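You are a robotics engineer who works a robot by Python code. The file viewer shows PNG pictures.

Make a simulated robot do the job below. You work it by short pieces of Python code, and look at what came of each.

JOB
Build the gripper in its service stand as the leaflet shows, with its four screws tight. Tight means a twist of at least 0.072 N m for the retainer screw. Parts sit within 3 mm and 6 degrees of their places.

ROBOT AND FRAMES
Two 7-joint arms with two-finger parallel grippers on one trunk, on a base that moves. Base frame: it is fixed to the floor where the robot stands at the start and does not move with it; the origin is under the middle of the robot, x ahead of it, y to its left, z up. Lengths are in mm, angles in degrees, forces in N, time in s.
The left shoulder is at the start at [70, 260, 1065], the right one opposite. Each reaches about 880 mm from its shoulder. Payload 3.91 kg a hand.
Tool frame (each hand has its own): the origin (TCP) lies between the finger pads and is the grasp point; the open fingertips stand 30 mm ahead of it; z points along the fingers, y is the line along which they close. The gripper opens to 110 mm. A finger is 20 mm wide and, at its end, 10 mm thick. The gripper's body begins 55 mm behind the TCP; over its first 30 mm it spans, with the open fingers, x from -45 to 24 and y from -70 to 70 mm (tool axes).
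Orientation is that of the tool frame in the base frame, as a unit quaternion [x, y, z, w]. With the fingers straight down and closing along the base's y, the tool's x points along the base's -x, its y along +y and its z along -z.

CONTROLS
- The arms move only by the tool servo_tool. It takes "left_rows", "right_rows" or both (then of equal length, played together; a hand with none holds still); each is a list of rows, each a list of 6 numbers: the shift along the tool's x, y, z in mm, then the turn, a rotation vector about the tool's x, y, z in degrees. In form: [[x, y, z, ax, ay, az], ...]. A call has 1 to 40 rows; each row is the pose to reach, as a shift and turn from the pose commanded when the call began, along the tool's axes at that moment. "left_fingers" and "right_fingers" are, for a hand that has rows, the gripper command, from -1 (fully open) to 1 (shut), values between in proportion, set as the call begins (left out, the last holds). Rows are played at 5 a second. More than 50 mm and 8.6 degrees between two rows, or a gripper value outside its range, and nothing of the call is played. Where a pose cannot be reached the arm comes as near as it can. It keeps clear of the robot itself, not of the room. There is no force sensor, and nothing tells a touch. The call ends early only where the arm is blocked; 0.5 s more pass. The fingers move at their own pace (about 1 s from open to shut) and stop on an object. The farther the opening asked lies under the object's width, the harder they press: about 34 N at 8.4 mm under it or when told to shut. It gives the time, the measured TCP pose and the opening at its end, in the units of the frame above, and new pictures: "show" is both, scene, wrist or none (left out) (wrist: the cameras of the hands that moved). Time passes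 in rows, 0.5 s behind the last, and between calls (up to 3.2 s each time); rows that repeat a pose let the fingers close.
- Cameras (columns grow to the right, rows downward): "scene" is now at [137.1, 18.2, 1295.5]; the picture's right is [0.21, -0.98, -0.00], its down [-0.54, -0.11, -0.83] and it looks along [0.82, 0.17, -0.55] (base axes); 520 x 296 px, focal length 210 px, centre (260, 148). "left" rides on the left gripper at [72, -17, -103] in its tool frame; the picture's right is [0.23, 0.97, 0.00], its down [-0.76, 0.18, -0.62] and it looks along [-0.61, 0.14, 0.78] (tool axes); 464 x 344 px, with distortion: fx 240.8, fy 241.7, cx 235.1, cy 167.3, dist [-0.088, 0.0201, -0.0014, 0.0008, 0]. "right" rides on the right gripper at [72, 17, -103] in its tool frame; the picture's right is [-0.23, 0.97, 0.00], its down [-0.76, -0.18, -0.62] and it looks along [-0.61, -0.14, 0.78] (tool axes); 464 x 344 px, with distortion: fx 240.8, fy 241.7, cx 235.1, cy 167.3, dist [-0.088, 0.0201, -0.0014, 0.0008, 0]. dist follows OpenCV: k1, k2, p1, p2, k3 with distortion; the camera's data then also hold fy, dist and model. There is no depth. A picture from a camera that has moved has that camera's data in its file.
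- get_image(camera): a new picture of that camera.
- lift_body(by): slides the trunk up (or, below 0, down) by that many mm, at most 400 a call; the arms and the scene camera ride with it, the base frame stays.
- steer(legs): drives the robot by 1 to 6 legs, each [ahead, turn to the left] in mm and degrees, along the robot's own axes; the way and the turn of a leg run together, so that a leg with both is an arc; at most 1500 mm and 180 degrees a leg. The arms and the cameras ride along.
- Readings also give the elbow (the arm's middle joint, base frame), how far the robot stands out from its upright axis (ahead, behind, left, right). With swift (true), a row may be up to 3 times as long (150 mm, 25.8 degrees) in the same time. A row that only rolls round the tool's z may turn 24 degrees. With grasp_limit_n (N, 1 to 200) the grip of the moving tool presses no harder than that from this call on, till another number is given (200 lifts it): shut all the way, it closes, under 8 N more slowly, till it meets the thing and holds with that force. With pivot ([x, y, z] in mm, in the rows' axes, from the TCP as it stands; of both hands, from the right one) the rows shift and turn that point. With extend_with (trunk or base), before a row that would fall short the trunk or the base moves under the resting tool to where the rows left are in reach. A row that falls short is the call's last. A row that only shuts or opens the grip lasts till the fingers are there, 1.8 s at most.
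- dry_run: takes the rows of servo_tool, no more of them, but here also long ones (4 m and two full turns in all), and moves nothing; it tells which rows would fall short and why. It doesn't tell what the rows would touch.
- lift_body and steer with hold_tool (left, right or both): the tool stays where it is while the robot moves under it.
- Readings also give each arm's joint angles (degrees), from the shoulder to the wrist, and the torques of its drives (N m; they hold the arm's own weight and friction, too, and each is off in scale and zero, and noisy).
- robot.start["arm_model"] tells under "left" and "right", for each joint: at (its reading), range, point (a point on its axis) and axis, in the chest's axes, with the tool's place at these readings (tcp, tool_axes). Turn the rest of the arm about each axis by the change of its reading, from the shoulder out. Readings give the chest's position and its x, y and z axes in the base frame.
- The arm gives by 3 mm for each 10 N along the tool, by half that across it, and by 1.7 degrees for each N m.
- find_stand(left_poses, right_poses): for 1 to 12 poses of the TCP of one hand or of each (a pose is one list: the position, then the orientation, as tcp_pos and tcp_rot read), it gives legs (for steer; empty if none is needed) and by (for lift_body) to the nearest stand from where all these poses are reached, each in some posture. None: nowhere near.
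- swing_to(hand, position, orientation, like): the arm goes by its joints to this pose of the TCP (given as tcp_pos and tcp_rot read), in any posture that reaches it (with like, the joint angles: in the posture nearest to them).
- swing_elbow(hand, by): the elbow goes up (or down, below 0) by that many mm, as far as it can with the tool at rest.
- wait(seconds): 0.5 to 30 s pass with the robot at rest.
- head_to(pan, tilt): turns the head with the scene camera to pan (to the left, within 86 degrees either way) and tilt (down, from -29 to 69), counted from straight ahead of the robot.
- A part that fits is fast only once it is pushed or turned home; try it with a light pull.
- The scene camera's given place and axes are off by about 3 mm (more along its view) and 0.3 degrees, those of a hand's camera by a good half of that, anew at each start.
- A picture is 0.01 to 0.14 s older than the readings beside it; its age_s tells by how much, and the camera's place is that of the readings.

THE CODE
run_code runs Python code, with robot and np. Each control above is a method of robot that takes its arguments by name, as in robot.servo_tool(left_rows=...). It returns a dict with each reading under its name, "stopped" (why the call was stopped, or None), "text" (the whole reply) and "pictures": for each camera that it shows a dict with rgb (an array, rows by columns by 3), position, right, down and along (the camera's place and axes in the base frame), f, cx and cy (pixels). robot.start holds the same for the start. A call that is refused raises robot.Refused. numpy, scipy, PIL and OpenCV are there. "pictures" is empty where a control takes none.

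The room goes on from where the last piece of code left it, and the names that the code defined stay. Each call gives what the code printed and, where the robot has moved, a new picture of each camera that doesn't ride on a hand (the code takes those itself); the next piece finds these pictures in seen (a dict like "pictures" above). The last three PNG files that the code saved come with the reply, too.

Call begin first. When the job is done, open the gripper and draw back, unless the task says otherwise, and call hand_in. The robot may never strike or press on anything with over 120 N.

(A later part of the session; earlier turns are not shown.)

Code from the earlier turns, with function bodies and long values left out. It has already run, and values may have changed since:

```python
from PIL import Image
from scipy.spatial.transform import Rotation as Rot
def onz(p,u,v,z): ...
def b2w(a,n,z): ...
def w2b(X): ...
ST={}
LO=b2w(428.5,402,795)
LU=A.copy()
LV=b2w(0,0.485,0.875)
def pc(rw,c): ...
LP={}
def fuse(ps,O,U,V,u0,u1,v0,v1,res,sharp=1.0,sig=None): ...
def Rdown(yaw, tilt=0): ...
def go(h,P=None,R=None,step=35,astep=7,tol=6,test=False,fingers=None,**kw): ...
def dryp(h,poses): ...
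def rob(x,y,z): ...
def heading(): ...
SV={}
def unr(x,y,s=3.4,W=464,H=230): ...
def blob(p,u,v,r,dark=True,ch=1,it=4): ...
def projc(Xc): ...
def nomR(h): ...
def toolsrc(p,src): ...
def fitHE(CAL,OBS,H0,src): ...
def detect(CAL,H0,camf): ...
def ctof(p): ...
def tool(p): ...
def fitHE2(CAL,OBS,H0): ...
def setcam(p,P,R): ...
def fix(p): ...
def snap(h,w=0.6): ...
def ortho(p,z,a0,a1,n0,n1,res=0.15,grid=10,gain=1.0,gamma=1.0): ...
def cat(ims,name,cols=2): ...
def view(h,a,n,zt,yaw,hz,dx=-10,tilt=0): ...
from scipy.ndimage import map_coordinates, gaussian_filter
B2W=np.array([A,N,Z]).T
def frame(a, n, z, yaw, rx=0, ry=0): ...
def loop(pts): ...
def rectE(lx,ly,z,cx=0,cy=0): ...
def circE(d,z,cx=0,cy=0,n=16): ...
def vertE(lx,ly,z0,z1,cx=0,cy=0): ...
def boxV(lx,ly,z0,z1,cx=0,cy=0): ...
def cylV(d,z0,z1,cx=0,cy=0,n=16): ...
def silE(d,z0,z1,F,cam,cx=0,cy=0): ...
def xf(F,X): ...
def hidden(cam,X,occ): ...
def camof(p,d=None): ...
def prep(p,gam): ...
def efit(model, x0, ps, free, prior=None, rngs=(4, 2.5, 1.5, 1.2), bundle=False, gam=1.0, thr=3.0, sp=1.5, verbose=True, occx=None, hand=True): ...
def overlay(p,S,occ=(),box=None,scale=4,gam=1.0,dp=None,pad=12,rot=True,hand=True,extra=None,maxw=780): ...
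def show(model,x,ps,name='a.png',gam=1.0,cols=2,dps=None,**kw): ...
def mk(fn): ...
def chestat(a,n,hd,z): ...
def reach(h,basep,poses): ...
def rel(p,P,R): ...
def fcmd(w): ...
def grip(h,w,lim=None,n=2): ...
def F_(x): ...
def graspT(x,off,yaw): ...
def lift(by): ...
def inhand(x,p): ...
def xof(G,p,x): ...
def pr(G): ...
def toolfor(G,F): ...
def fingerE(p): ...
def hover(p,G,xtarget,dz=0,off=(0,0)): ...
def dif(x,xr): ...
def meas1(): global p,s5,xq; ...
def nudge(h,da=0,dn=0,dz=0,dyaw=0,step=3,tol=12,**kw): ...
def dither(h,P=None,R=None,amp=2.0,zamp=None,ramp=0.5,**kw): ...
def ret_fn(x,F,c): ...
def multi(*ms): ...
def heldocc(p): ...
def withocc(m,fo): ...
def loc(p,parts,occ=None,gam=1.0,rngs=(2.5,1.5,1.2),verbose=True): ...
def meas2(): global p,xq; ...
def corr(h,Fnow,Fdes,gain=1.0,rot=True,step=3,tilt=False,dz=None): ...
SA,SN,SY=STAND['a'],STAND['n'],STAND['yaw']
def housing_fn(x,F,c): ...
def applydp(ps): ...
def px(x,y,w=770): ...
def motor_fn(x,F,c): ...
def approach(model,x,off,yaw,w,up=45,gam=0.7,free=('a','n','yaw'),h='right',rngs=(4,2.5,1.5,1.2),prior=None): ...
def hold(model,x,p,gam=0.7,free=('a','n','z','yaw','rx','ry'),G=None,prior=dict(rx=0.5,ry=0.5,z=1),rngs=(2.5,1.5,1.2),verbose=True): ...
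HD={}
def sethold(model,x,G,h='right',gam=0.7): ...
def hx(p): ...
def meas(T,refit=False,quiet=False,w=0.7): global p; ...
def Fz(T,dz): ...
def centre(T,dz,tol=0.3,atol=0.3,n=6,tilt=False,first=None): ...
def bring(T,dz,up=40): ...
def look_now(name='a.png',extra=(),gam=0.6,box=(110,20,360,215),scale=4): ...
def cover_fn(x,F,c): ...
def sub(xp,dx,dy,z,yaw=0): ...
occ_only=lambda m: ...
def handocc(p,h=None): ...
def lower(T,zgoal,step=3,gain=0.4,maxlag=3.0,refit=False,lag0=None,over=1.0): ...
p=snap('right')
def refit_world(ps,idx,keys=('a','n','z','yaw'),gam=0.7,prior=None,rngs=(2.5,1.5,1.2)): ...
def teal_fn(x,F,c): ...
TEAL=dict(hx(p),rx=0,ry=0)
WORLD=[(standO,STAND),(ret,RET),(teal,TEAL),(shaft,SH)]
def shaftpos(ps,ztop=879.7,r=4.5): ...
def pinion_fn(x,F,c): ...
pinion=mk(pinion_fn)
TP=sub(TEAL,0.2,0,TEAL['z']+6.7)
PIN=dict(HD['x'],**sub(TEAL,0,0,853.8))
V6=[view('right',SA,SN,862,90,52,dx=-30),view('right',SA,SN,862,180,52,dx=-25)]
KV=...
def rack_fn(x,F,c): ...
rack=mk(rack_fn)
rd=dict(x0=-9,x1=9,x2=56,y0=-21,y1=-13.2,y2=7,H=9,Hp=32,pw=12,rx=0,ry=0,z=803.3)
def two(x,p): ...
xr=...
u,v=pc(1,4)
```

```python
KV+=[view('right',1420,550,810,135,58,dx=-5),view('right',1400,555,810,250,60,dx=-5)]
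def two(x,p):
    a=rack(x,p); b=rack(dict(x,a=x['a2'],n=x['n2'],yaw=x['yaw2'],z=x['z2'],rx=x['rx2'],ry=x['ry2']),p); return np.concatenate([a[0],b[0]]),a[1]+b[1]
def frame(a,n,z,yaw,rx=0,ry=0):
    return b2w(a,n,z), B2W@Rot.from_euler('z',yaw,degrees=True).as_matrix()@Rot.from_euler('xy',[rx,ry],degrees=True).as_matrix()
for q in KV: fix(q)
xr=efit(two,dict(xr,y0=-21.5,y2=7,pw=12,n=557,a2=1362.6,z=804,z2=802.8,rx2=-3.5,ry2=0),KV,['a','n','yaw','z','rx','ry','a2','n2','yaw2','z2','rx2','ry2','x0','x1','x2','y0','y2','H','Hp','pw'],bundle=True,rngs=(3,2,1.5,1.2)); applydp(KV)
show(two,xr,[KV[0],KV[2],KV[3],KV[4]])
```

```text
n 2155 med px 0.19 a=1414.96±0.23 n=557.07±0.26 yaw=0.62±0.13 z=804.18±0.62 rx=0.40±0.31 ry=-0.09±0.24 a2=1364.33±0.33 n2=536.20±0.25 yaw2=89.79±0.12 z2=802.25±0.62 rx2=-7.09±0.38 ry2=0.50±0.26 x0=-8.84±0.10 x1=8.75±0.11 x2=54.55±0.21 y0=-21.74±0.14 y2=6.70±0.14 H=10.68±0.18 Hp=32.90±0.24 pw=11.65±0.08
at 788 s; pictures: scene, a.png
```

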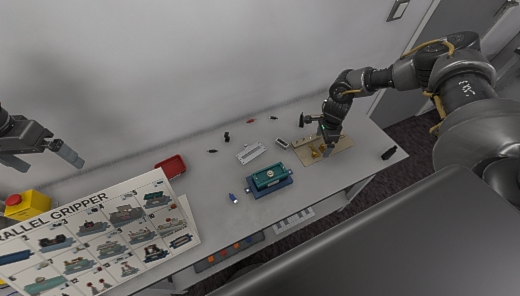

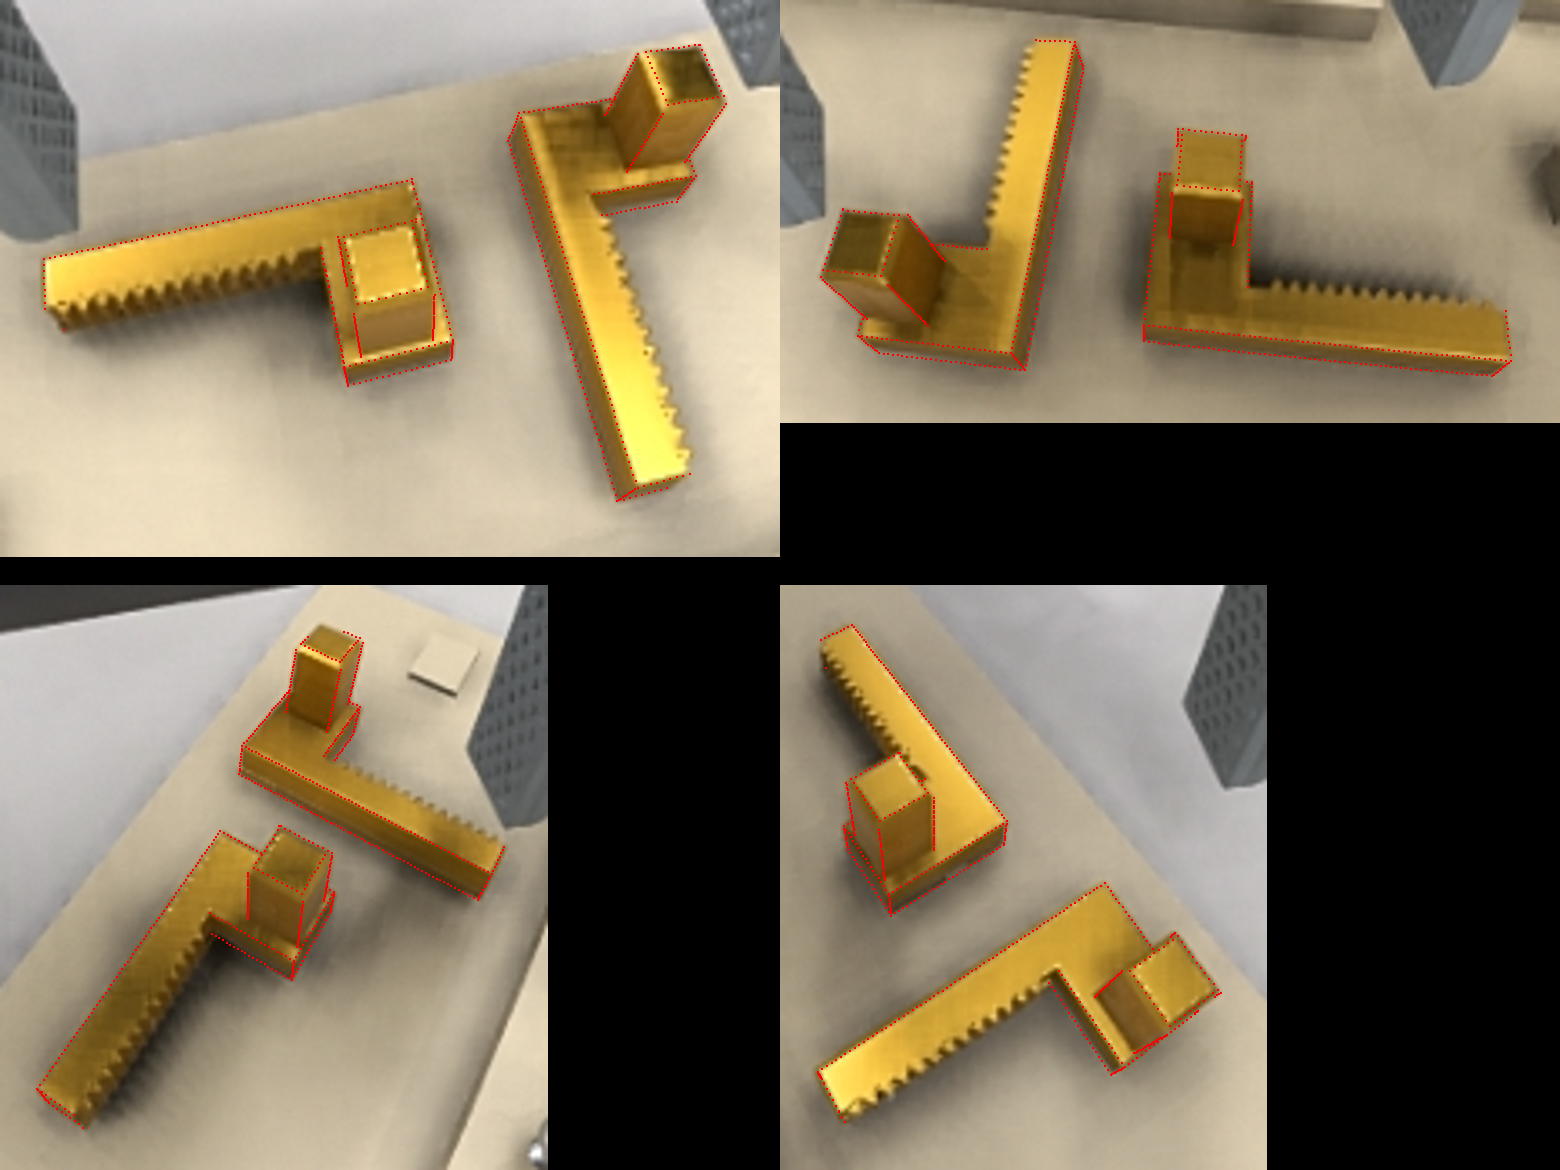

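```python
RD={k:xr[k] for k in('x0','x1','x2','y0','y1','y2','H','Hp','pw')}; RD.update(pw=11.9,x0=-9,x1=9,y0=-21.6,H=10.5,Hp=32.7)
RB=dict(RD,**{k:xr[k] for k in('a','n','z','yaw','rx','ry')}); RA=dict(RD,**{k:xr[k+'2'] for k in('a','n','z','yaw','rx','ry')}); RB['z']+=0.2; RA['z']+=0.2
def samp(q,X):
    C,Rc=camof(q); u=projc((np.array(X)-C)@Rc)
    return np.stack([map_coordinates(q['rgb'][...,c].astype(float),[u[:,1],u[:,0]],order=3,mode='nearest') for c in range(3)],-1)
def rackphase(q,x,t1=13,t2=52,y=-12.0):
    t=np.arange(t1,t2,0.1); c=samp(q,xf(F_(x),np.c_[t,np.full_like(t,y),np.full_like(t,x['H'])])); v=c[:,0]-c[:,2]+0.3*c[:,0]
    v=(v-np.polyval(np.polyfit(t,v,3),t))*np.hanning(len(t))
    ps=np.arange(2.9,3.4,0.01); am=[abs((v*np.exp(2j*np.pi*t/P_)).sum()) for P_ in ps]
    s=(v*np.exp(2j*t)).sum(); return round(ps[np.argmax(am)],2), round((np.angle(s)/2)%np.pi,2), round(abs(s)/len(t),1)
print('B',[rackphase(q,RB) for q in KV]); print('A',[rackphase(q,RA) for q in KV])
def pinphase(q,x,r=12.0,sec=None):
    F=F_(x); t=np.radians(np.arange(0,360,0.5)); X=xf(F,np.c_[r*np.cos(t),r*np.sin(t),np.full_like(t,8)])
    c=samp(q,X); v=c[:,0]-0.5*c[:,2]; v=v-gaussian_filter(v,20,mode='wrap')
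    ok=~hidden(q['position'],X,[xf(F,cylV(15,0,17.3)),xf(F,cylV(7,0,27))]+handocc(q))
    out=[]
    for c0 in range(0,360,60):
        w=ok*np.exp(-0.5*(((np.degrees(t)-c0+180)%360-180)/22)**2); s=(v*w*np.exp(24j*t)).sum()/max(w.sum(),30)
        out.append((round(np.degrees(np.angle(s))/24%15,1),round(abs(s),1)))
    return out
PIN.update(sub(TEAL,0,0,853.8))
y=efit(pinion,dict(PIN),V6,['a','n'],rngs=(2,1.5,1.2),occx=[xf(F_(PIN),cylV(7,17.2,27))]); print(dif(y,TEAL)); PIN.update(y)
for q in V6: print(pinphase(q,PIN))
cat([ortho(q,861.8,PIN['a']-20,PIN['a']+20,PIN['n']-20,PIN['n']+20,0.08,grid=5) for q in V6],'a.png',3)
```

```text
B [(np.float64(3.12), np.float64(1.3), np.float64(5.0)), (np.float64(3.17), np.float64(1.85), np.float64(5.0)), (np.float64(3.12), np.float64(1.39), np.float64(5.8)), (np.float64(3.13), np.float64(1.62), np.float64(2.5)), (np.float64(3.16), np.float64(1.45), np.float64(4.1))]
A [(np.float64(3.15), np.float64(1.43), np.float64(4.2)), (np.float64(3.19), np.float64(2.0), np.float64(3.2)), (np.float64(3.16), np.float64(1.79), np.float64(4.9)), (np.float64(3.01), np.float64(0.12), np.float64(0.5)), (np.float64(3.14), np.float64(1.55), np.float64(3.3))]
n 55 med px 0.25 a=1146.38±0.16 n=513.94±0.16
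(array([ 0.84, -0.7 ,  5.99]), array([0., 0., 0.]))
[(np.float64(12.5), np.float64(18.0)), (np.float64(12.1), np.float64(19.4)), (np.float64(9.6), np.float64(13.9)), (np.float64(7.8), np.float64(21.1)), (np.float64(9.0), np.float64(17.4)), (np.float64(11.2), np.float64(14.2))]
[(np.float64(11.6), np.float64(23.5)), (np.float64(10.7), np.float64(22.7)), (np.float64(9.5), np.float64(23.3)), (np.float64(9.1), np.float64(22.6)), (np.float64(10.0), np.float64(25.3)), (np.float64(11.3), np.float64(25.1))]
at 788 s; pictures: a.png
```

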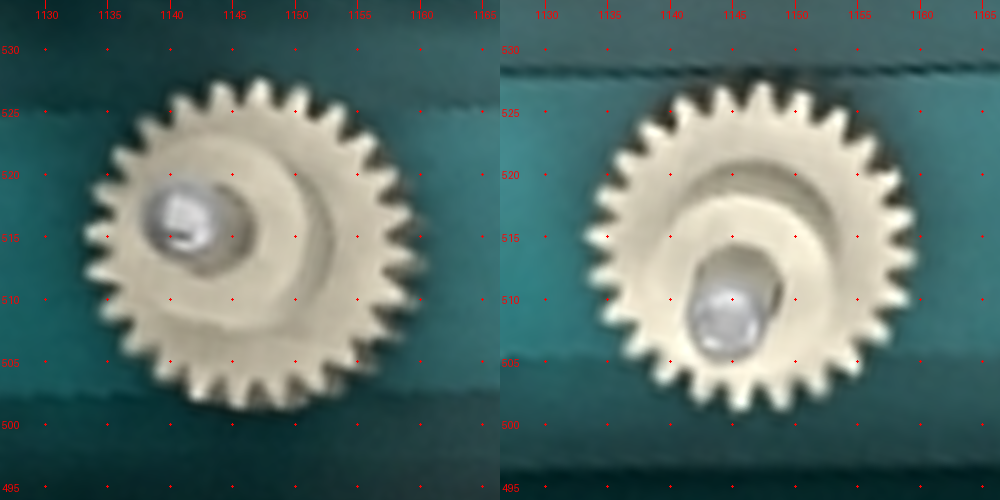

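```python
RB['t0']=1.5+3*np.pi; RA['t0']=RB['t0']
go('right',b2w(1415,557,910),Rdown(90))
x2,p2=approach(rack,RB,[0,0,48.5],90,28,gam=1.0,up=30,rngs=(3,2,1.2))
print(grip('right',0)); p3=snap('right'); x3,G=hold(rack,x2,p3,gam=1.0,prior=dict(z=0.4,rx=0.5,ry=0.5))
nudge('right',dz=90,step=15); p4=snap('right'); x4,G=hold(rack,x3,p4,G=G,gam=1.0,prior=dict(z=0.4,rx=0.5,ry=0.5))
print(rackphase(p4,x4),rackphase(p3,x3))
show(rack,dict(x4,teeth=1),[p4],pad=20)
```

```text
n 169 med px 0.23 a=1415.06±0.11 n=558.13±0.11 yaw=-0.23±0.23
n 191 med px 0.24 a=1414.73±0.17 n=558.37±0.10 yaw=-0.42±0.19 z=804.45±0.41
tool in part [-0.38 -1.59 48.75] want [0, 0, 48.5]
11.5
n 141 med px 0.20 a=1414.37±0.20 n=558.75±0.21 z=804.38±0.34 yaw=0.36±0.28 rx=0.42±0.45 ry=0.22±0.44
in hand (array([-0.04, -1.88, 48.25]), array([ 0.05, -0.33, -0.28])) 11.5
n 142 med px 0.22 a=1415.44±0.18 n=558.61±0.21 z=894.17±0.34 yaw=0.09±0.29 rx=0.41±0.48 ry=0.89±0.41
in hand (array([-0.36, -2.11, 48.31]), array([ 0.1 , -0.82,  0.02])) 11.5
(np.float64(3.39), np.float64(1.89), np.float64(0.1)) (np.float64(3.26), np.float64(2.25), np.float64(0.3))
at 802 s; pictures: scene, a.png
```

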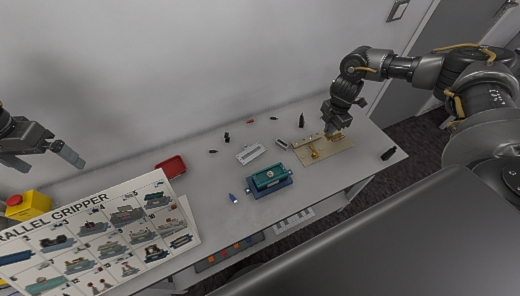

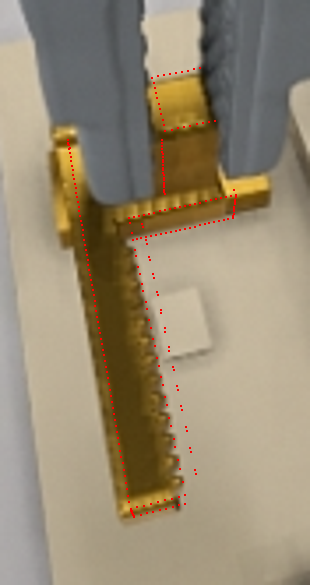

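```python
go('right',b2w(1280,440,960),Rdown(90)); p4=snap('right')
G0=(np.array([-0.1,-0.15,48.4]),np.diag([1,-1,-1.]))
x4,G=hold(rack,x3,p4,G=G0,gam=1.0,prior=dict(z=0.3,rx=0.3,ry=0.5,n=0.3),rngs=(1.2,1.0))
print(rackphase(p4,x4),rackphase(p4,x4,y=-11.5))
cat([overlay(p4,*rack(dict(x4,teeth=1),p4),scale=8,pad=14),overlay(p4,rack(x4,p4)[0][:1],scale=8,box=(195,20,275,130))],'a.png')
```

```text
n 166 med px 0.24 a=1279.68±0.20 n=441.30±0.12 z=911.81±0.26 yaw=0.06±0.20 rx=0.12±0.28 ry=0.20±0.42
in hand (array([ 0.14, -0.05, 48.48]), array([-0.05, -0.22, -0.03])) 11.5
(np.float64(3.15), np.float64(2.02), np.float64(2.3)) (np.float64(2.9), np.float64(1.76), np.float64(0.2))
at 804 s; pictures: scene, a.png
```

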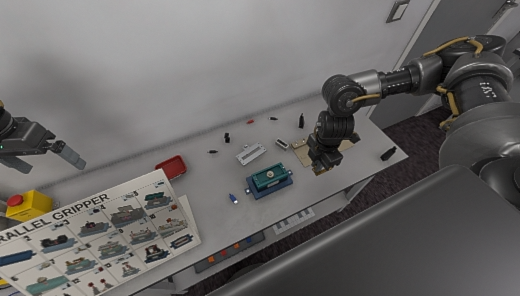

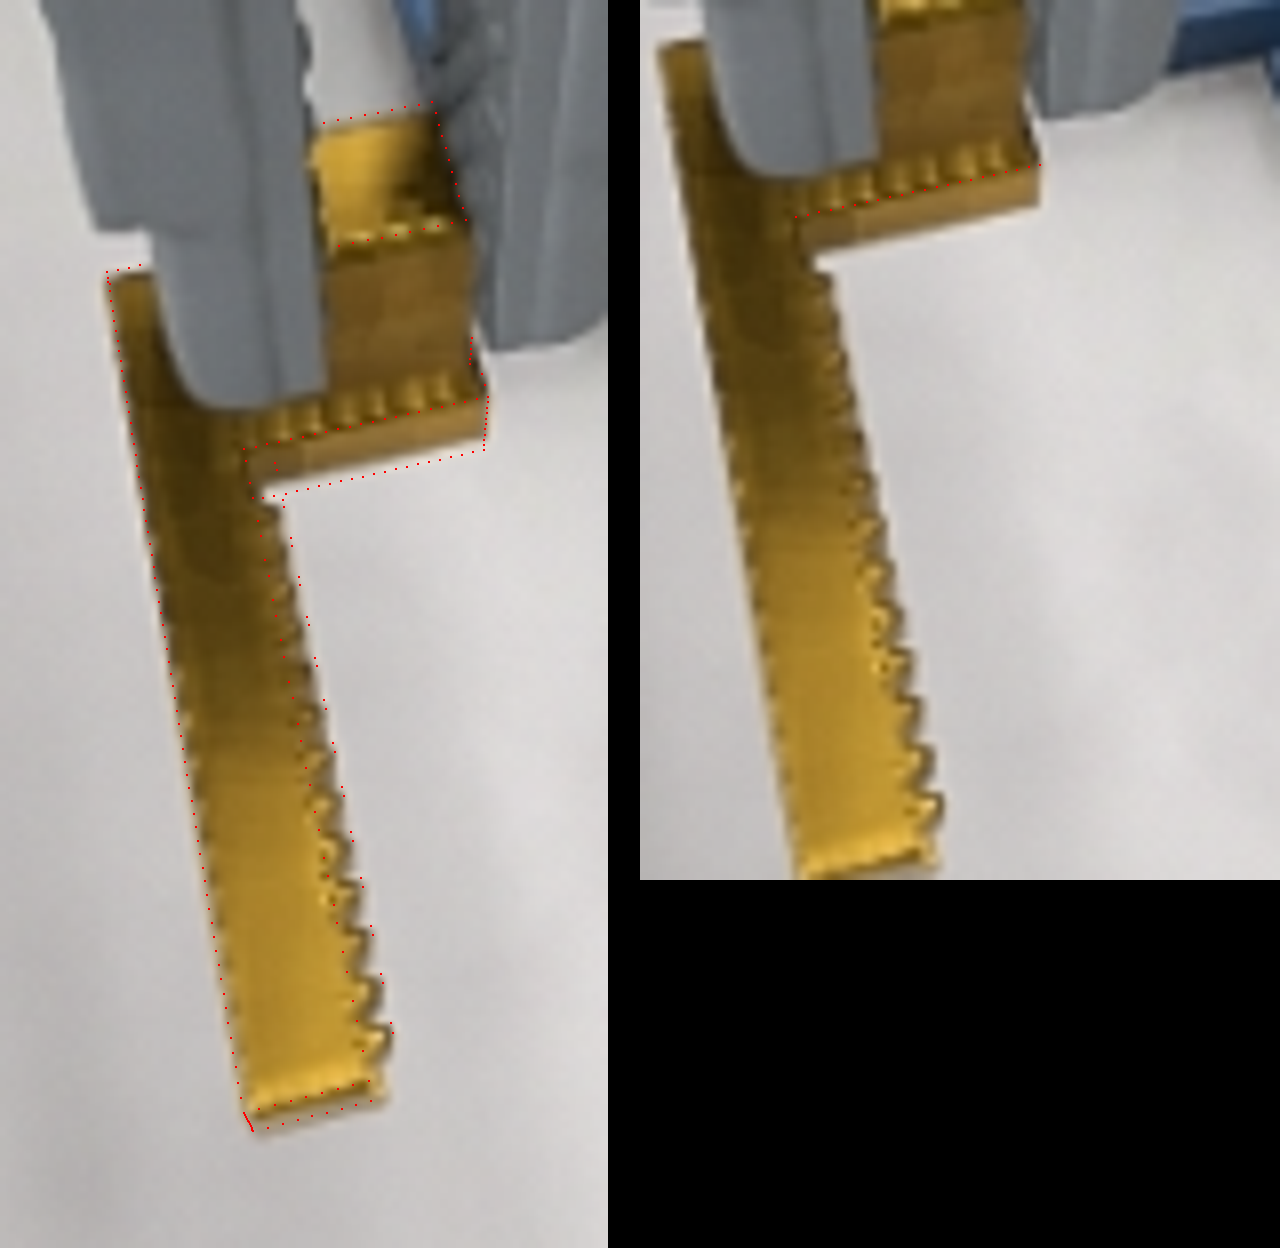

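```python
sethold(rack,x4,G,gam=1.0)
TR1=sub(TEAL,-38.1,0.0,TEAL['z']+4)
bring(TR1,14,up=35); centre(TR1,14,atol=0.3,tilt=True)
look_now(box=(170,20,310,150),scale=7,gam=0.8)
```

```text
d [ 0.79  0.41 48.83] e [0.15 0.26 0.05] lag [ 1.   0.3 -0.2] J [22.92, 0.41, 5.74, 2.11] n 873 0.10 sh 0.7 
d [-0.99 -0.39 16.98] e [-0.09 -0.18  0.06] lag [-0.1 -0.  -1.2] J [23.36, 1.03, 5.93, 2.58] n 973 0.09 sh 0.7 
d [ 1.18  0.3  14.15] e [-0.09 -0.18  0.06] lag [ 0.9  0.3 -1. ] J [23.32, -0.4, 5.81, 2.82] n 1052 0.11 sh 0.7 
d [-0.37  0.11 13.38] e [0.12 0.3  0.08] lag [ 0.5  0.2 -1.7] J [23.5, 0.26, 5.23, 2.75] n 1056 0.12 sh 0.8 
d [-0.25  0.22 14.23] e [0.1  0.29 0.07] lag [ 0.5  0.4 -1.3] J [22.89, 0.15, 5.26, 2.65] n 1053 0.10 sh 0.9
at 812 s; pictures: scene, a.png
```

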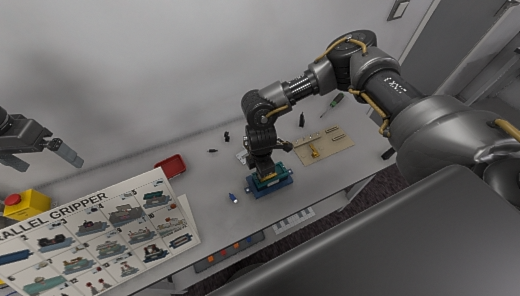

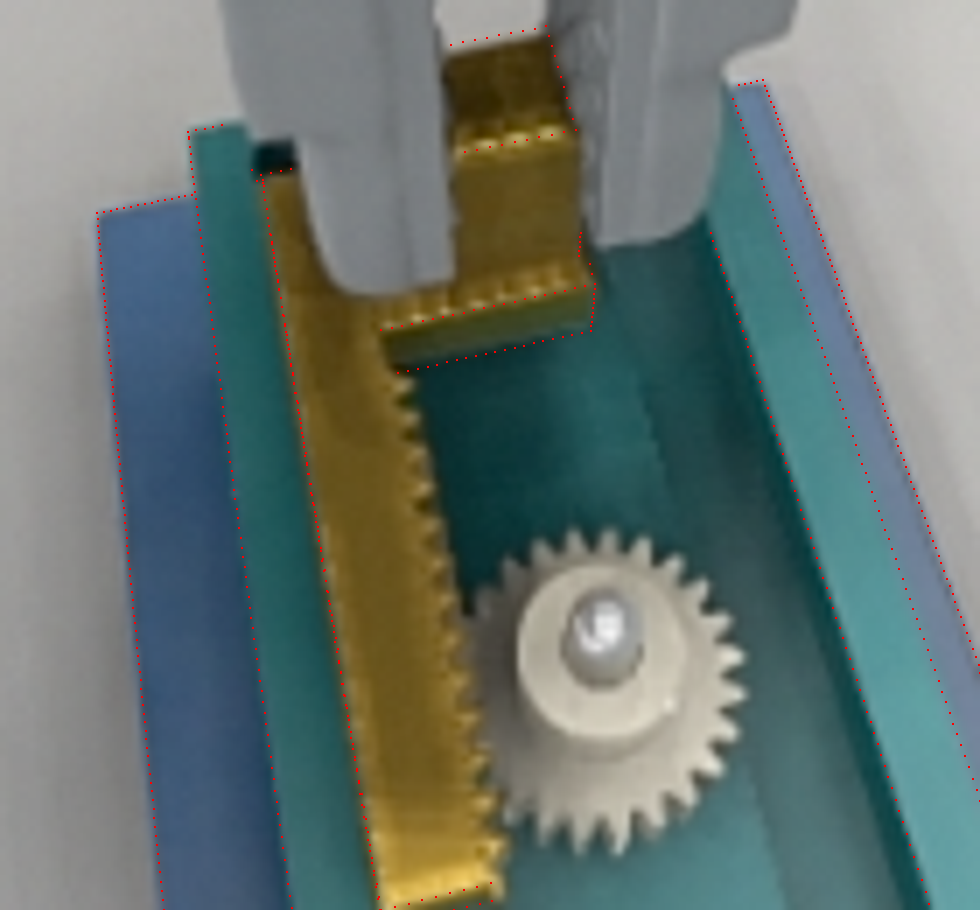

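```python
TR1=sub(TEAL,-38.1,0.2,TEAL['z']+4)
d,e,lag=lower(TR1,-2,step=1.8,maxlag=2.0,lag0=-1.2)
look_now(box=(170,20,310,150),scale=7,gam=0.8)
```

```text
d [-0.8  -0.67 12.55] e [0.13 0.28 0.06] lag [-0.2 -0.4 -1.2] J [23.01, 0.36, 5.56, 2.1] n 983 0.11 sh 0.4 
d [ 0.18 -0.77 11.29] e [0.09 0.21 0.09] lag [ 0.4 -0.7 -0.6] J [21.56, 0.04, 5.29, 1.81] n 1049 0.11 sh 1.0 
d [ 0.04 -0.65 11.22] e [-0.01 -0.   -0.25] lag [ 0.2 -0.8  1.1] J [20.21, 0.48, 4.69, 1.97] n 983 0.10 sh 0.8 
lag0 -1.2
at 816 s; pictures: scene, a.png
```

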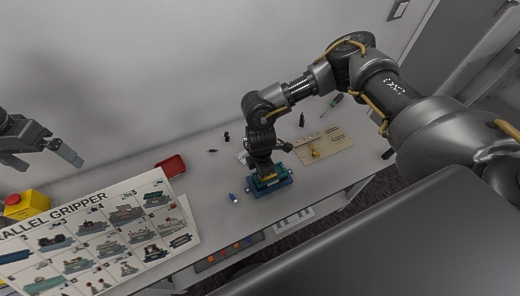

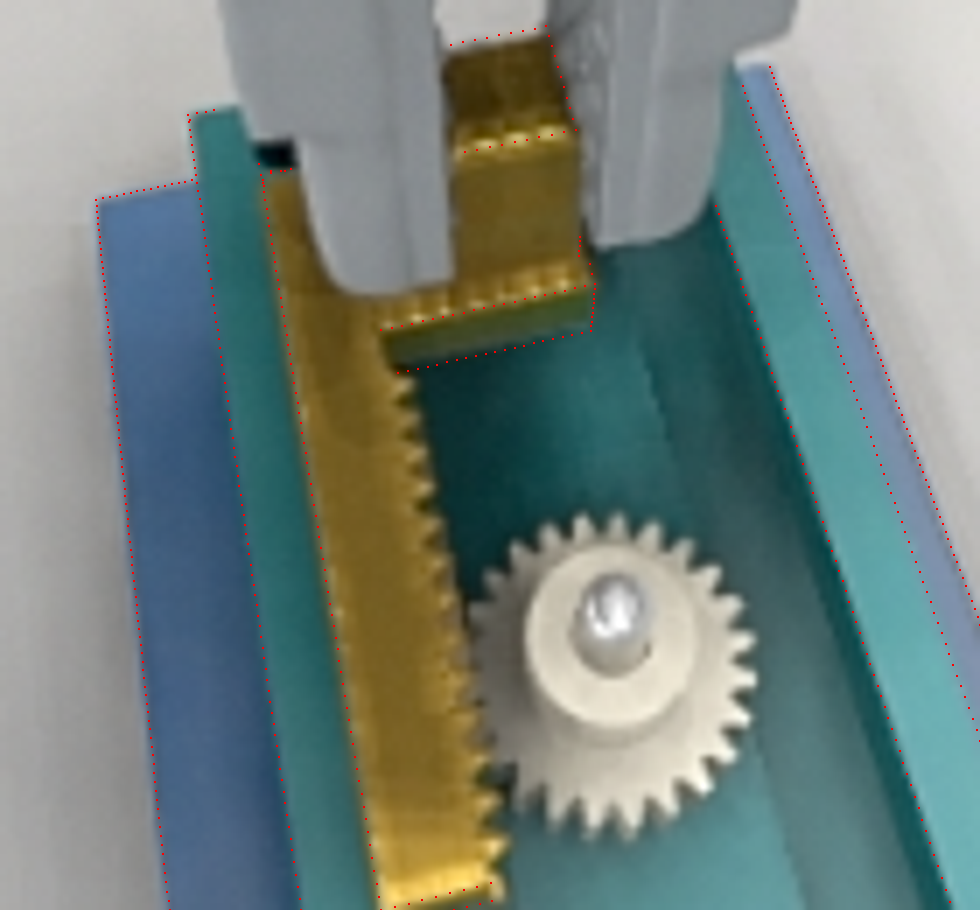

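```python
nudge('right',0,0.6,1.6); meas(TR1)
nudge('right',0,0.2,-1.2); d,e,lag=meas(TR1)
nudge('right',0,0,-1.2); d,e,lag=meas(TR1)
```

```text
d [ 0.38  0.53 10.95] e [ 0.17 -0.04 -0.34] lag [ 0.5 -0.4 -0.8] J [22.96, 0.91, 5.29, 2.68] n 1062 0.11 sh 0.3 
d [ 0.39  0.66 10.78] e [ 0.17 -0.16 -0.33] lag [ 0.4 -0.4  0.3] J [22.35, -0.55, 5.69, 2.49] n 1060 0.10 sh 0.4 
d [ 0.49  0.54 10.49] e [ 0.11 -0.33 -0.28] lag [ 0.4 -0.5  1.2] J [21.68, 0.69, 5.17, 1.72] n 1056 0.12 sh 1.0
at 819 s; pictures: scene
```

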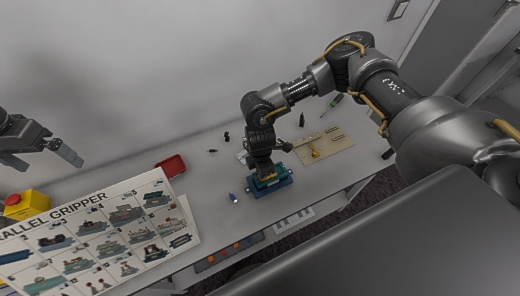

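```python
nudge('right',-0.5,-0.4,1.8); d,e,lag=meas(TR1)
def meshpic(p,name='a.png'):
    x=hx(p); y=efit(pinion,dict(PIN),[p],['a','n'],rngs=(2,1.5,1.2),occx=[xf(F_(PIN),cylV(7,17.2,27))]+rack(x,p)[1],verbose=False); print('pinion',dif(y,TEAL)[0],pinphase(p,y))
    print('rack',dif(x,TEAL),rackphase(p,x,25,52))
    cat([ortho(p,z,PIN['a']-22,PIN['a']+22,PIN['n']-24,PIN['n']+20,0.06,grid=5,gamma=0.7) for z in(861.8,x['z']+10.5)],name)
meshpic(p)
```

```text
d [-0.07  0.03 10.95] e [ 0.19  0.02 -0.34] lag [ 0.6 -0.7 -0.2] J [23.32, -0.36, 6.06, 2.55] n 1062 0.13 sh 0.9 
pinion [ 0.15 -0.19  5.99] [(np.float64(9.8), np.float64(16.4)), (np.float64(9.2), np.float64(22.9)), (np.float64(9.2), np.float64(19.6)), (np.float64(10.4), np.float64(16.6)), (np.float64(10.6), np.float64(6.2)), (np.float64(10.6), np.float64(8.2))]
rack (array([-38.17,   0.23,  14.95]), array([ 0.19,  0.02, -0.34])) (np.float64(3.11), np.float64(1.91), np.float64(4.3))
at 820 s; pictures: scene, a.png
```

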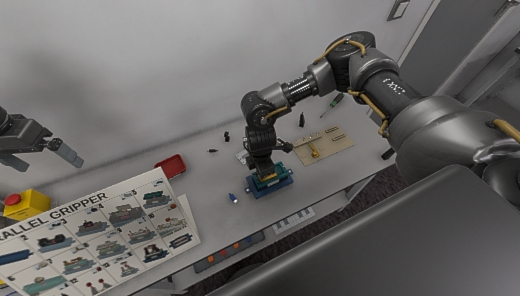

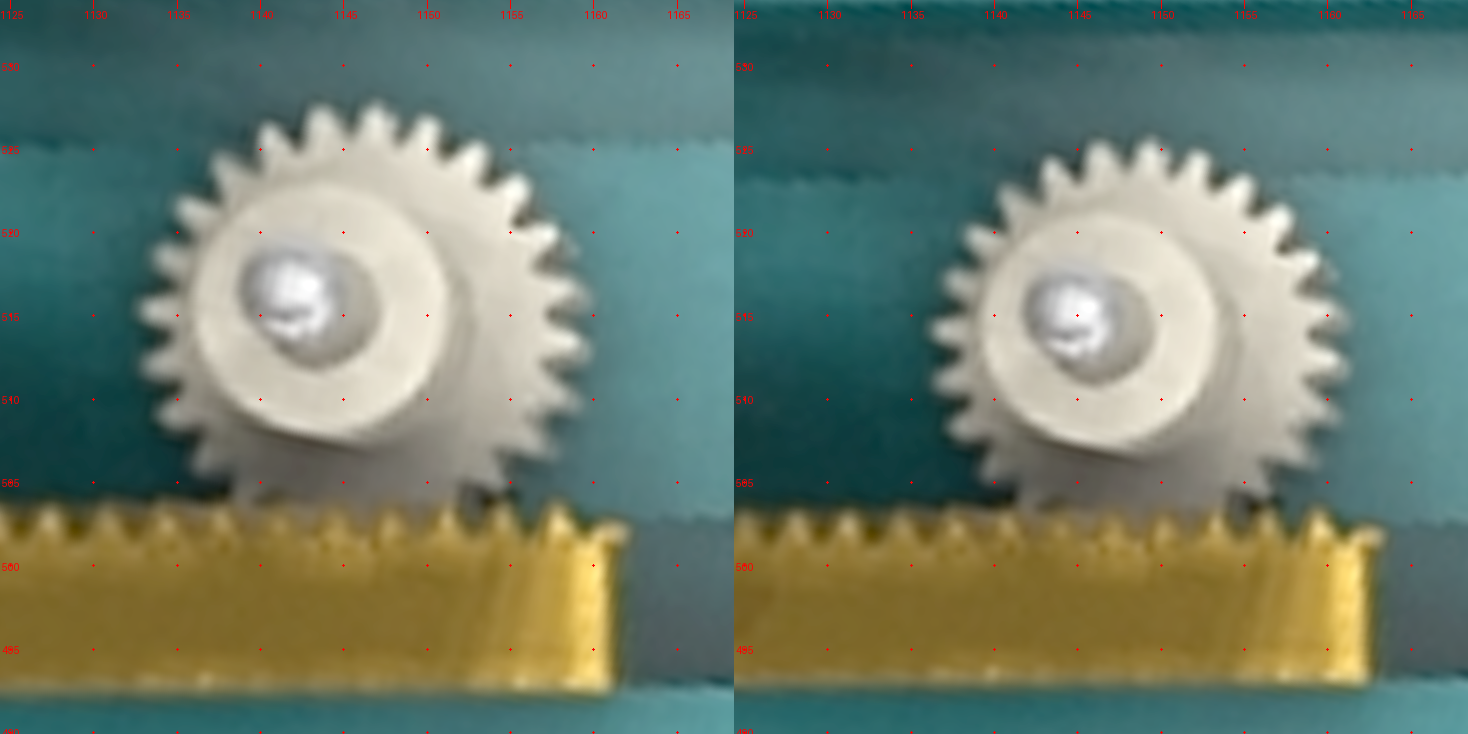

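```python
TR1=sub(TEAL,-38.95,0.1,TEAL['z']+4)
nudge('right',-0.9,0,0.5); d,e,lag=meas(TR1)
if np.abs(d[:2]).max()>0.35: d,e,lag=centre(TR1,11.3,tol=0.35,atol=0.45,n=4)
d,e,lag=lower(TR1,-2,step=1.8,maxlag=2.2,lag0=-1.0)
```

```text
d [-0.36  0.67 11.75] e [ 0.15 -0.06 -0.34] lag [ 0.3 -0.1  0.1] J [22.85, 0.77, 5.69, 2.28] n 1064 0.11 sh 0.9 
d [-0.29  0.66 11.73] e [ 0.15 -0.06 -0.35] lag [ 0.4 -0.1  0.1] J [22.79, 0.65, 5.66, 2.66] n 1064 0.10 sh 0.9 
d [ 0.33 -0.21 10.96] e [ 0.2  -0.02 -0.28] lag [ 0.8 -0.6 -0.4] J [23.09, -0.31, 5.52, 2.31] n 1064 0.13 sh 0.5 
d [-0.19  0.56  9.68] e [ 0.18 -0.07  0.21] lag [0.4 0.1 0.2] J [23.45, 0.09, 5.29, 2.82] n 1069 0.11 sh 1.2 
d [-0.52  0.01  7.87] e [ 0.16 -0.    0.23] lag [ 0.  -0.2  0.1] J [23.23, 0.96, 5.61, 2.43] n 1056 0.11 sh 0.9 
d [0.73 0.75 6.24] e [ 0.17 -0.08  0.22] lag [1.  0.6 0.3] J [22.94, -0.08, 5.93, 2.69] n 1078 0.12 sh 0.7 
d [ 0.01 -0.08  4.15] e [ 0.2  -0.01 -0.3 ] lag [ 0.6 -0.   0. ] J [23.64, -0.39, 6.1, 2.69] n 1079 0.11 sh 0.6 
d [-0.04  0.1   2.73] e [ 0.2  -0.   -0.29] lag [0.6 0.2 0.4] J [23.62, 0.13, 5.77, 3.09] n 1087 0.10 sh 0.7 
d [0.09 0.18 0.57] e [0.22 0.05 0.25] lag [0.8 0.3 0. ] J [22.75, 0.66, 5.42, 2.59] n 1083 0.11 sh 0.6 
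d [-0.48 -0.29  0.47] e [0.23 0.04 0.2 ] lag [ 0.2 -0.2  1.7] J [21.07, -0.1, 5.12, 2.59] n 1088 0.10 sh 1.0 
lag0 -1.0
at 832 s; pictures: scene
```

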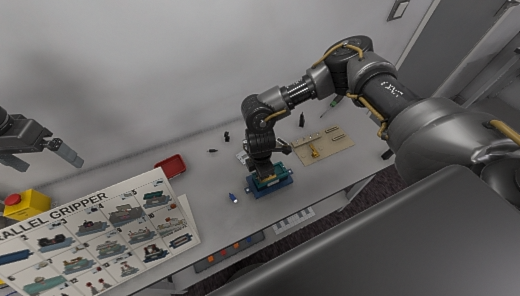

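```python
TR1=sub(TEAL,-40,0.0,TEAL['z']+4.5)
nudge('right',-0.5,0.2,1.5); d,e,lag=meas(TR1)
if abs(d[0])>0.5: nudge('right',-0.7*d[0],0,0); d,e,lag=meas(TR1)
R1=hx(p); R1.update(rx=0,ry=0,z=TR1['z'])
grip('right',26); nudge('right',dz=45,step=12)
p=snap('right'); loc(p,WORLD,rack(R1,p)[1])
R1=efit(rack,R1,[p],['a','n','yaw'],rngs=(1.5,1.0)); print(dif(R1,TEAL))
WORLD.append((occ_only(rack),R1))
y=efit(pinion,dict(PIN),[p],['a','n'],rngs=(2,1.5,1.2),occx=[xf(F_(PIN),cylV(7,17.2,27))]); PIN.update(y); print('pinion',dif(y,TEAL)[0],pinphase(p,y))
cat([ortho(p,862,PIN['a']-65,PIN['a']+35,PIN['n']-32,PIN['n']+32,0.08,grid=5,gamma=0.7)],'a.png')
```

```text
d [ 0.33 -0.48  0.18] e [0.09 0.06 0.24] lag [ 0.5 -0.5  0.5] J [21.73, 0.01, 5.63, 2.73] n 1085 0.11 sh 0.7 
loc n 996 med 0.07 [ 0.21  0.18 -0.13] [ 0.02 -0.04  0.04]
n 153 med px 0.10 a=1106.06±0.11 n=513.79±0.12 yaw=0.69±0.25
(array([-39.47,  -0.51,   4.5 ]), array([0.  , 0.  , 0.21]))
n 28 med px 0.07 a=1145.84±0.18 n=515.07±0.18
pinion [0.31 0.44 5.99] [(np.float64(9.6), np.float64(18.7)), (np.float64(9.5), np.float64(22.8)), (np.float64(9.6), np.float64(19.6)), (np.float64(10.7), np.float64(19.5)), (np.float64(11.1), np.float64(20.1)), (np.float64(10.5), np.float64(19.5))]
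at 837 s; pictures: scene, a.png
```

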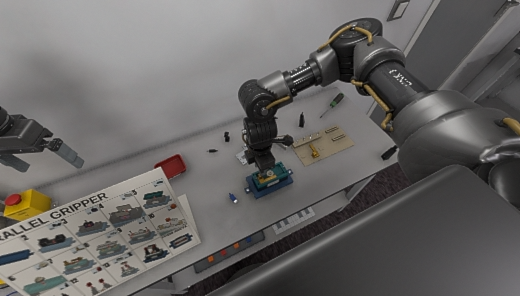

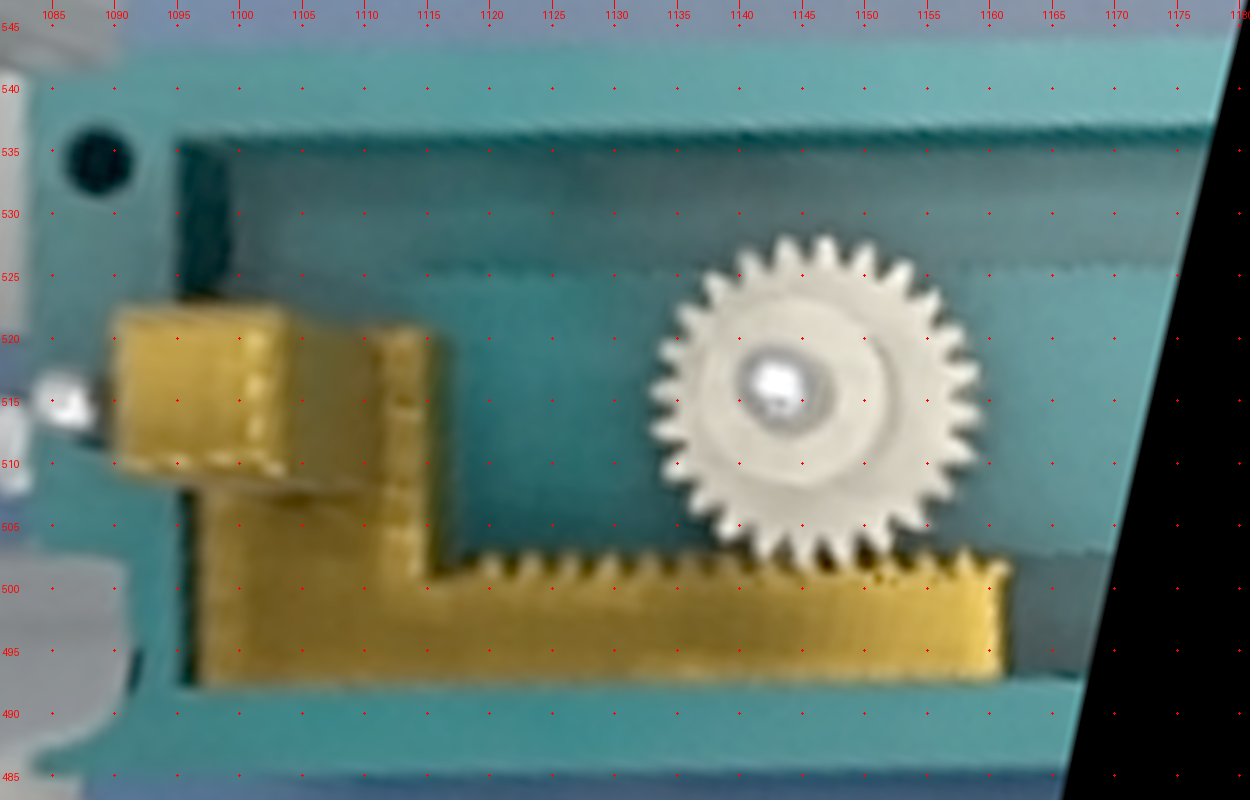

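```python
def graspT(x,off,yaw):
    F=F_(x); return xf(F,off), F[1]@Rot.from_euler('z',yaw-90,degrees=True).as_matrix()@np.diag([1,-1,-1.])
print(np.abs(graspT(RB,[0,0,0],90)[1]-Rdown(RB['yaw']+90)).max())
nudge('right',dz=30,step=15)
go('right',b2w(1364,536,930),Rdown(180))
P,R=graspT(RA,[0,0,48.5],90)
go('right',P-30*R[:,2],R,fingers=fcmd(30)); p=snap('right')
x1=efit(rack,RA,[p],['a','n','yaw'],rngs=(1.5,1.2,1.0),prior=dict(a=0.7,n=0.7,yaw=0.3))
P,R=rel(p,*graspT(x1,[0,0,48.5],90)); go('right',P-8*R[:,2],R,step=10); go('right',P,R,step=4); p2=snap('right')
x2=efit(rack,x1,[p2],['a','n','yaw'],rngs=(1.5,1.2,1.0),prior=dict(a=0.7,n=0.7,yaw=0.3)); print(pr(inhand(x2,p2)))
show(rack,x2,[p2],pad=25)
```

```text
0.006898177640921956
n 176 med px 0.24 a=1363.56±0.12 n=536.73±0.10 yaw=89.75±0.19
n 172 med px 0.19 a=1363.42±0.10 n=535.99±0.12 yaw=89.77±0.17
(array([-2.5 , -0.83, 48.37]), array([ 0.21, -0.16, -0.37]))
at 845 s; pictures: scene, a.png
```

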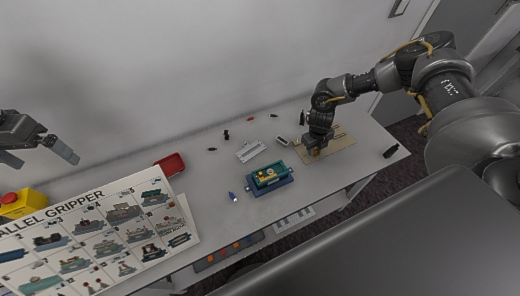

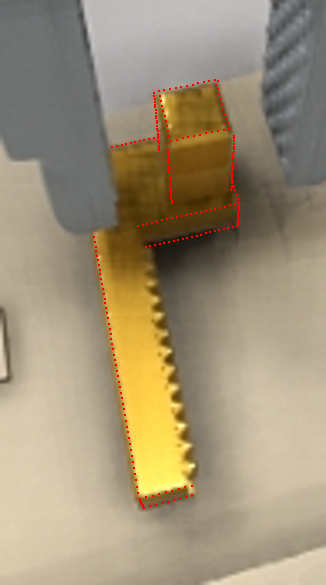

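```python
print(grip('right',0)); nudge('right',dz=90,step=15)
go('right',b2w(1290,450,960),Rdown(270)); p4=snap('right')
G0=(np.array([-2.5,-0.1,48.4]),np.diag([1,-1,-1.]))
x4,G=hold(rack,x2,p4,G=G0,gam=1.0,prior=dict(z=0.4,rx=0.3,ry=0.6,n=0.3),rngs=(1.5,1.2,1.0))
print(rackphase(p4,x4),ST['right_joint angles'])
cat([overlay(p4,*rack(x4,p4),scale=7,pad=14)],'a.png')
```

```text
11.3
n 141 med px 0.14 a=1293.62±0.19 n=449.94±0.11 z=911.58±0.32 yaw=179.35±0.19 rx=0.05±0.29 ry=-0.05±0.49
in hand (array([-1.93,  0.04, 48.39]), array([0.02, 0.09, 0.33])) 11.3
(np.float64(3.11), np.float64(1.7), np.float64(4.1)) [94.5, 56.2, -124.1, 125.8, -63.2, -15.1, -114.2]
at 852 s; pictures: scene, a.png
```

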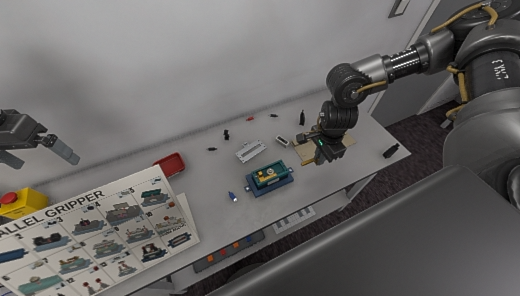

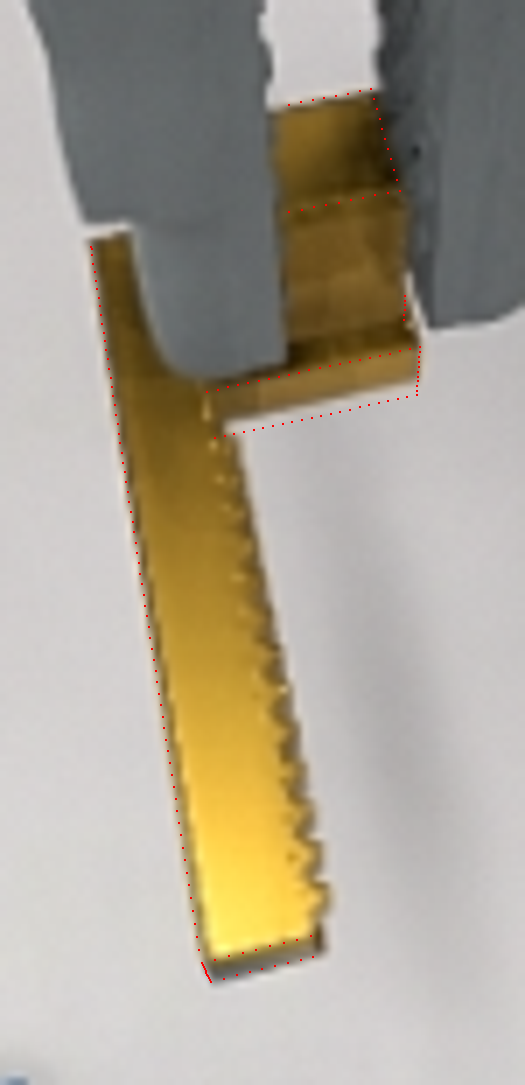

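```python
G=(np.array([-1.95,0.0,48.4]),np.diag([1,-1,-1.]))
sethold(rack,x4,G,gam=1.0)
TR2=sub(TEAL,39.3,0.05,TEAL['z']+4.5,180)
bring(TR2,13,up=35); centre(TR2,13,atol=0.35,tilt=True,n=4)
x=hx(p); y=efit(pinion,dict(PIN),[p],['a','n'],rngs=(2,1.5,1.2),occx=[xf(F_(PIN),cylV(7,17.2,27))]+rack(x,p)[1],verbose=False); print('pinion',dif(y,TEAL)[0],pinphase(p,y))
print('rack',dif(x,TEAL),rackphase(p,x,25,52))
look_now(box=(170,20,310,150),scale=6,gam=0.8)
```

```text
d [-0.35 -1.59 46.75] e [ 0.08  0.09 -0.24] lag [ 0.3  1.7 -1.3] J [22.66, -0.36, 5.0, 1.65] n 653 0.12 sh 0.9 
d [-1.59  1.16 17.48] e [0.03 0.02 0.27] lag [ 1.8  0.5 -0.8] J [22.21, -0.21, 5.14, 1.15] n 782 0.16 sh 1.7 
d [-0.34 -0.01 13.65] e [0.12 0.01 0.23] lag [ 2.2  0.6 -0.1] J [22.24, 0.05, 5.18, 2.05] n 800 0.13 sh 0.7 
d [ 1.11  0.38 12.97] e [-0.12 -0.4  -0.26] lag [ 1.3  0.1 -0.3] J [22.32, 0.3, 5.51, 1.98] n 801 0.16 sh 1.4 
d [ 0.42 -0.05 12.71] e [-0.18 -0.08 -0.08] lag [ 1.2  0.2 -0.6] J [22.16, 0.0, 5.04, 2.05] n 813 0.14 sh 0.7 
d [ 0.48 -0.   12.72] e [-0.17 -0.07 -0.08] lag [ 0.9  0.1 -0.8] J [22.13, 0.25, 5.49, 2.05] n 810 0.14 sh 0.7 
pinion [ 0.97 -0.05  5.99] [(np.float64(10.5), np.float64(17.3)), (np.float64(10.8), np.float64(5.6)), (np.float64(9.4), np.float64(7.2)), (np.float64(9.7), np.float64(18.3)), (np.float64(9.1), np.float64(23.1)), (np.float64(9.3), np.float64(22.9))]
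rack (array([38.82,  0.05, 17.22]), array([ -0.17,  -0.07, 179.92])) (np.float64(3.12), np.float64(1.5), np.float64(5.1))
at 862 s; pictures: scene, a.png
```

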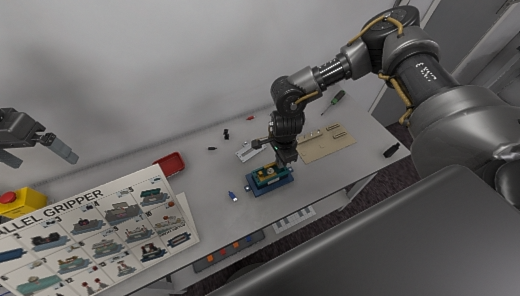

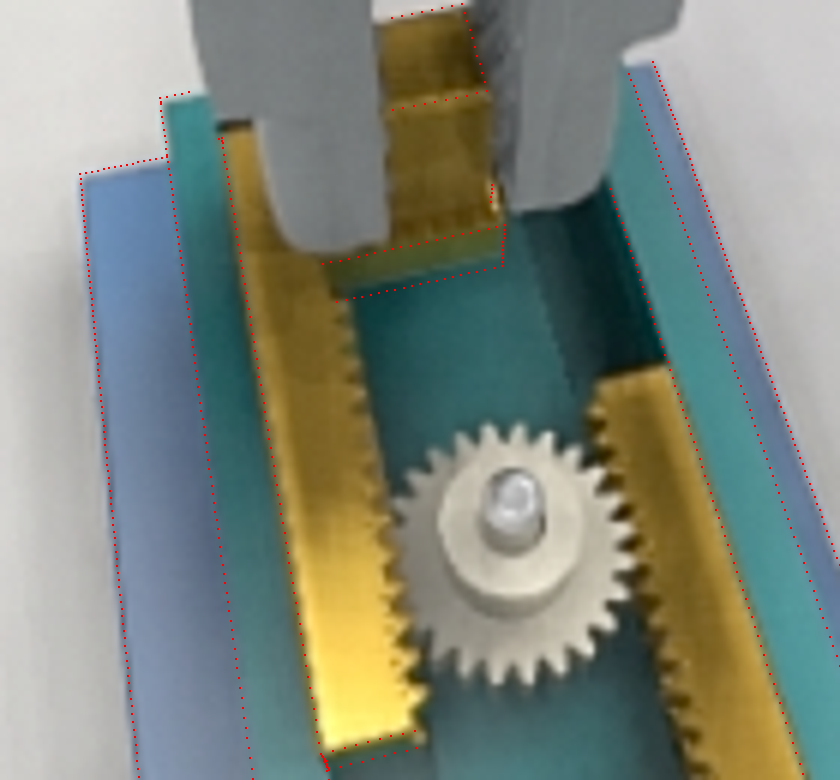

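```python
TR2=sub(TEAL,39.6,-0.1,TEAL['z']+4.5,180)
d,e,lag=lower(TR2,-2,step=1.8,maxlag=2.2,lag0=-0.6,gain=0.6)
```

```text
d [-0.22 -0.15 11.83] e [-0.14 -0.12 -0.06] lag [1.4 0.2 0.1] J [22.16, -0.05, 5.47, 2.37] n 810 0.14 sh 0.9 
d [0.37 0.44 9.8 ] e [-0.13 -0.06 -0.1 ] lag [ 0.9 -0.3 -0.1] J [21.84, 0.27, 5.25, 1.53] n 809 0.15 sh 0.7 
d [0.34 0.06 7.82] e [-0.14 -0.02 -0.1 ] lag [ 0.7 -0.2 -0.3] J [21.8, 0.4, 5.4, 1.7] n 817 0.16 sh 0.7 
d [-0.08 -0.33  5.78] e [-0.1  -0.12  0.45] lag [ 1.   0.2 -0.5] J [22.51, 0.52, 5.17, 2.26] n 830 0.14 sh 0.8 
d [-0.17 -0.2   4.27] e [-0.05 -0.13 -0.02] lag [ 1.1  0.3 -0.3] J [23.27, -0.23, 5.31, 1.59] n 829 0.12 sh 0.4 
d [ 0.69 -0.4   3.02] e [-0.08 -0.19  0.01] lag [0.4 0.6 0.3] J [23.04, -0.28, 5.73, 1.67] n 841 0.16 sh 0.7 
d [-0.3  -0.19  1.33] e [-0.15 -0.18 -0.02] lag [1.  0.6 0.4] J [22.95, 0.37, 5.06, 1.75] n 841 0.17 sh 0.5 
d [-0.14 -0.3  -0.14] e [-0.22  0.01 -0.04] lag [0.9 0.7 0.7] J [20.92, 0.8, 4.58, 2.62] n 840 0.17 sh 0.3 
d [-0.09 -0.23 -0.14] e [-0.33  0.04 -0.07] lag [0.9 0.7 2.5] J [18.76, 0.48, 4.14, 2.64] n 844 0.17 sh 0.7 
lag0 -0.6
at 873 s; pictures: scene
```

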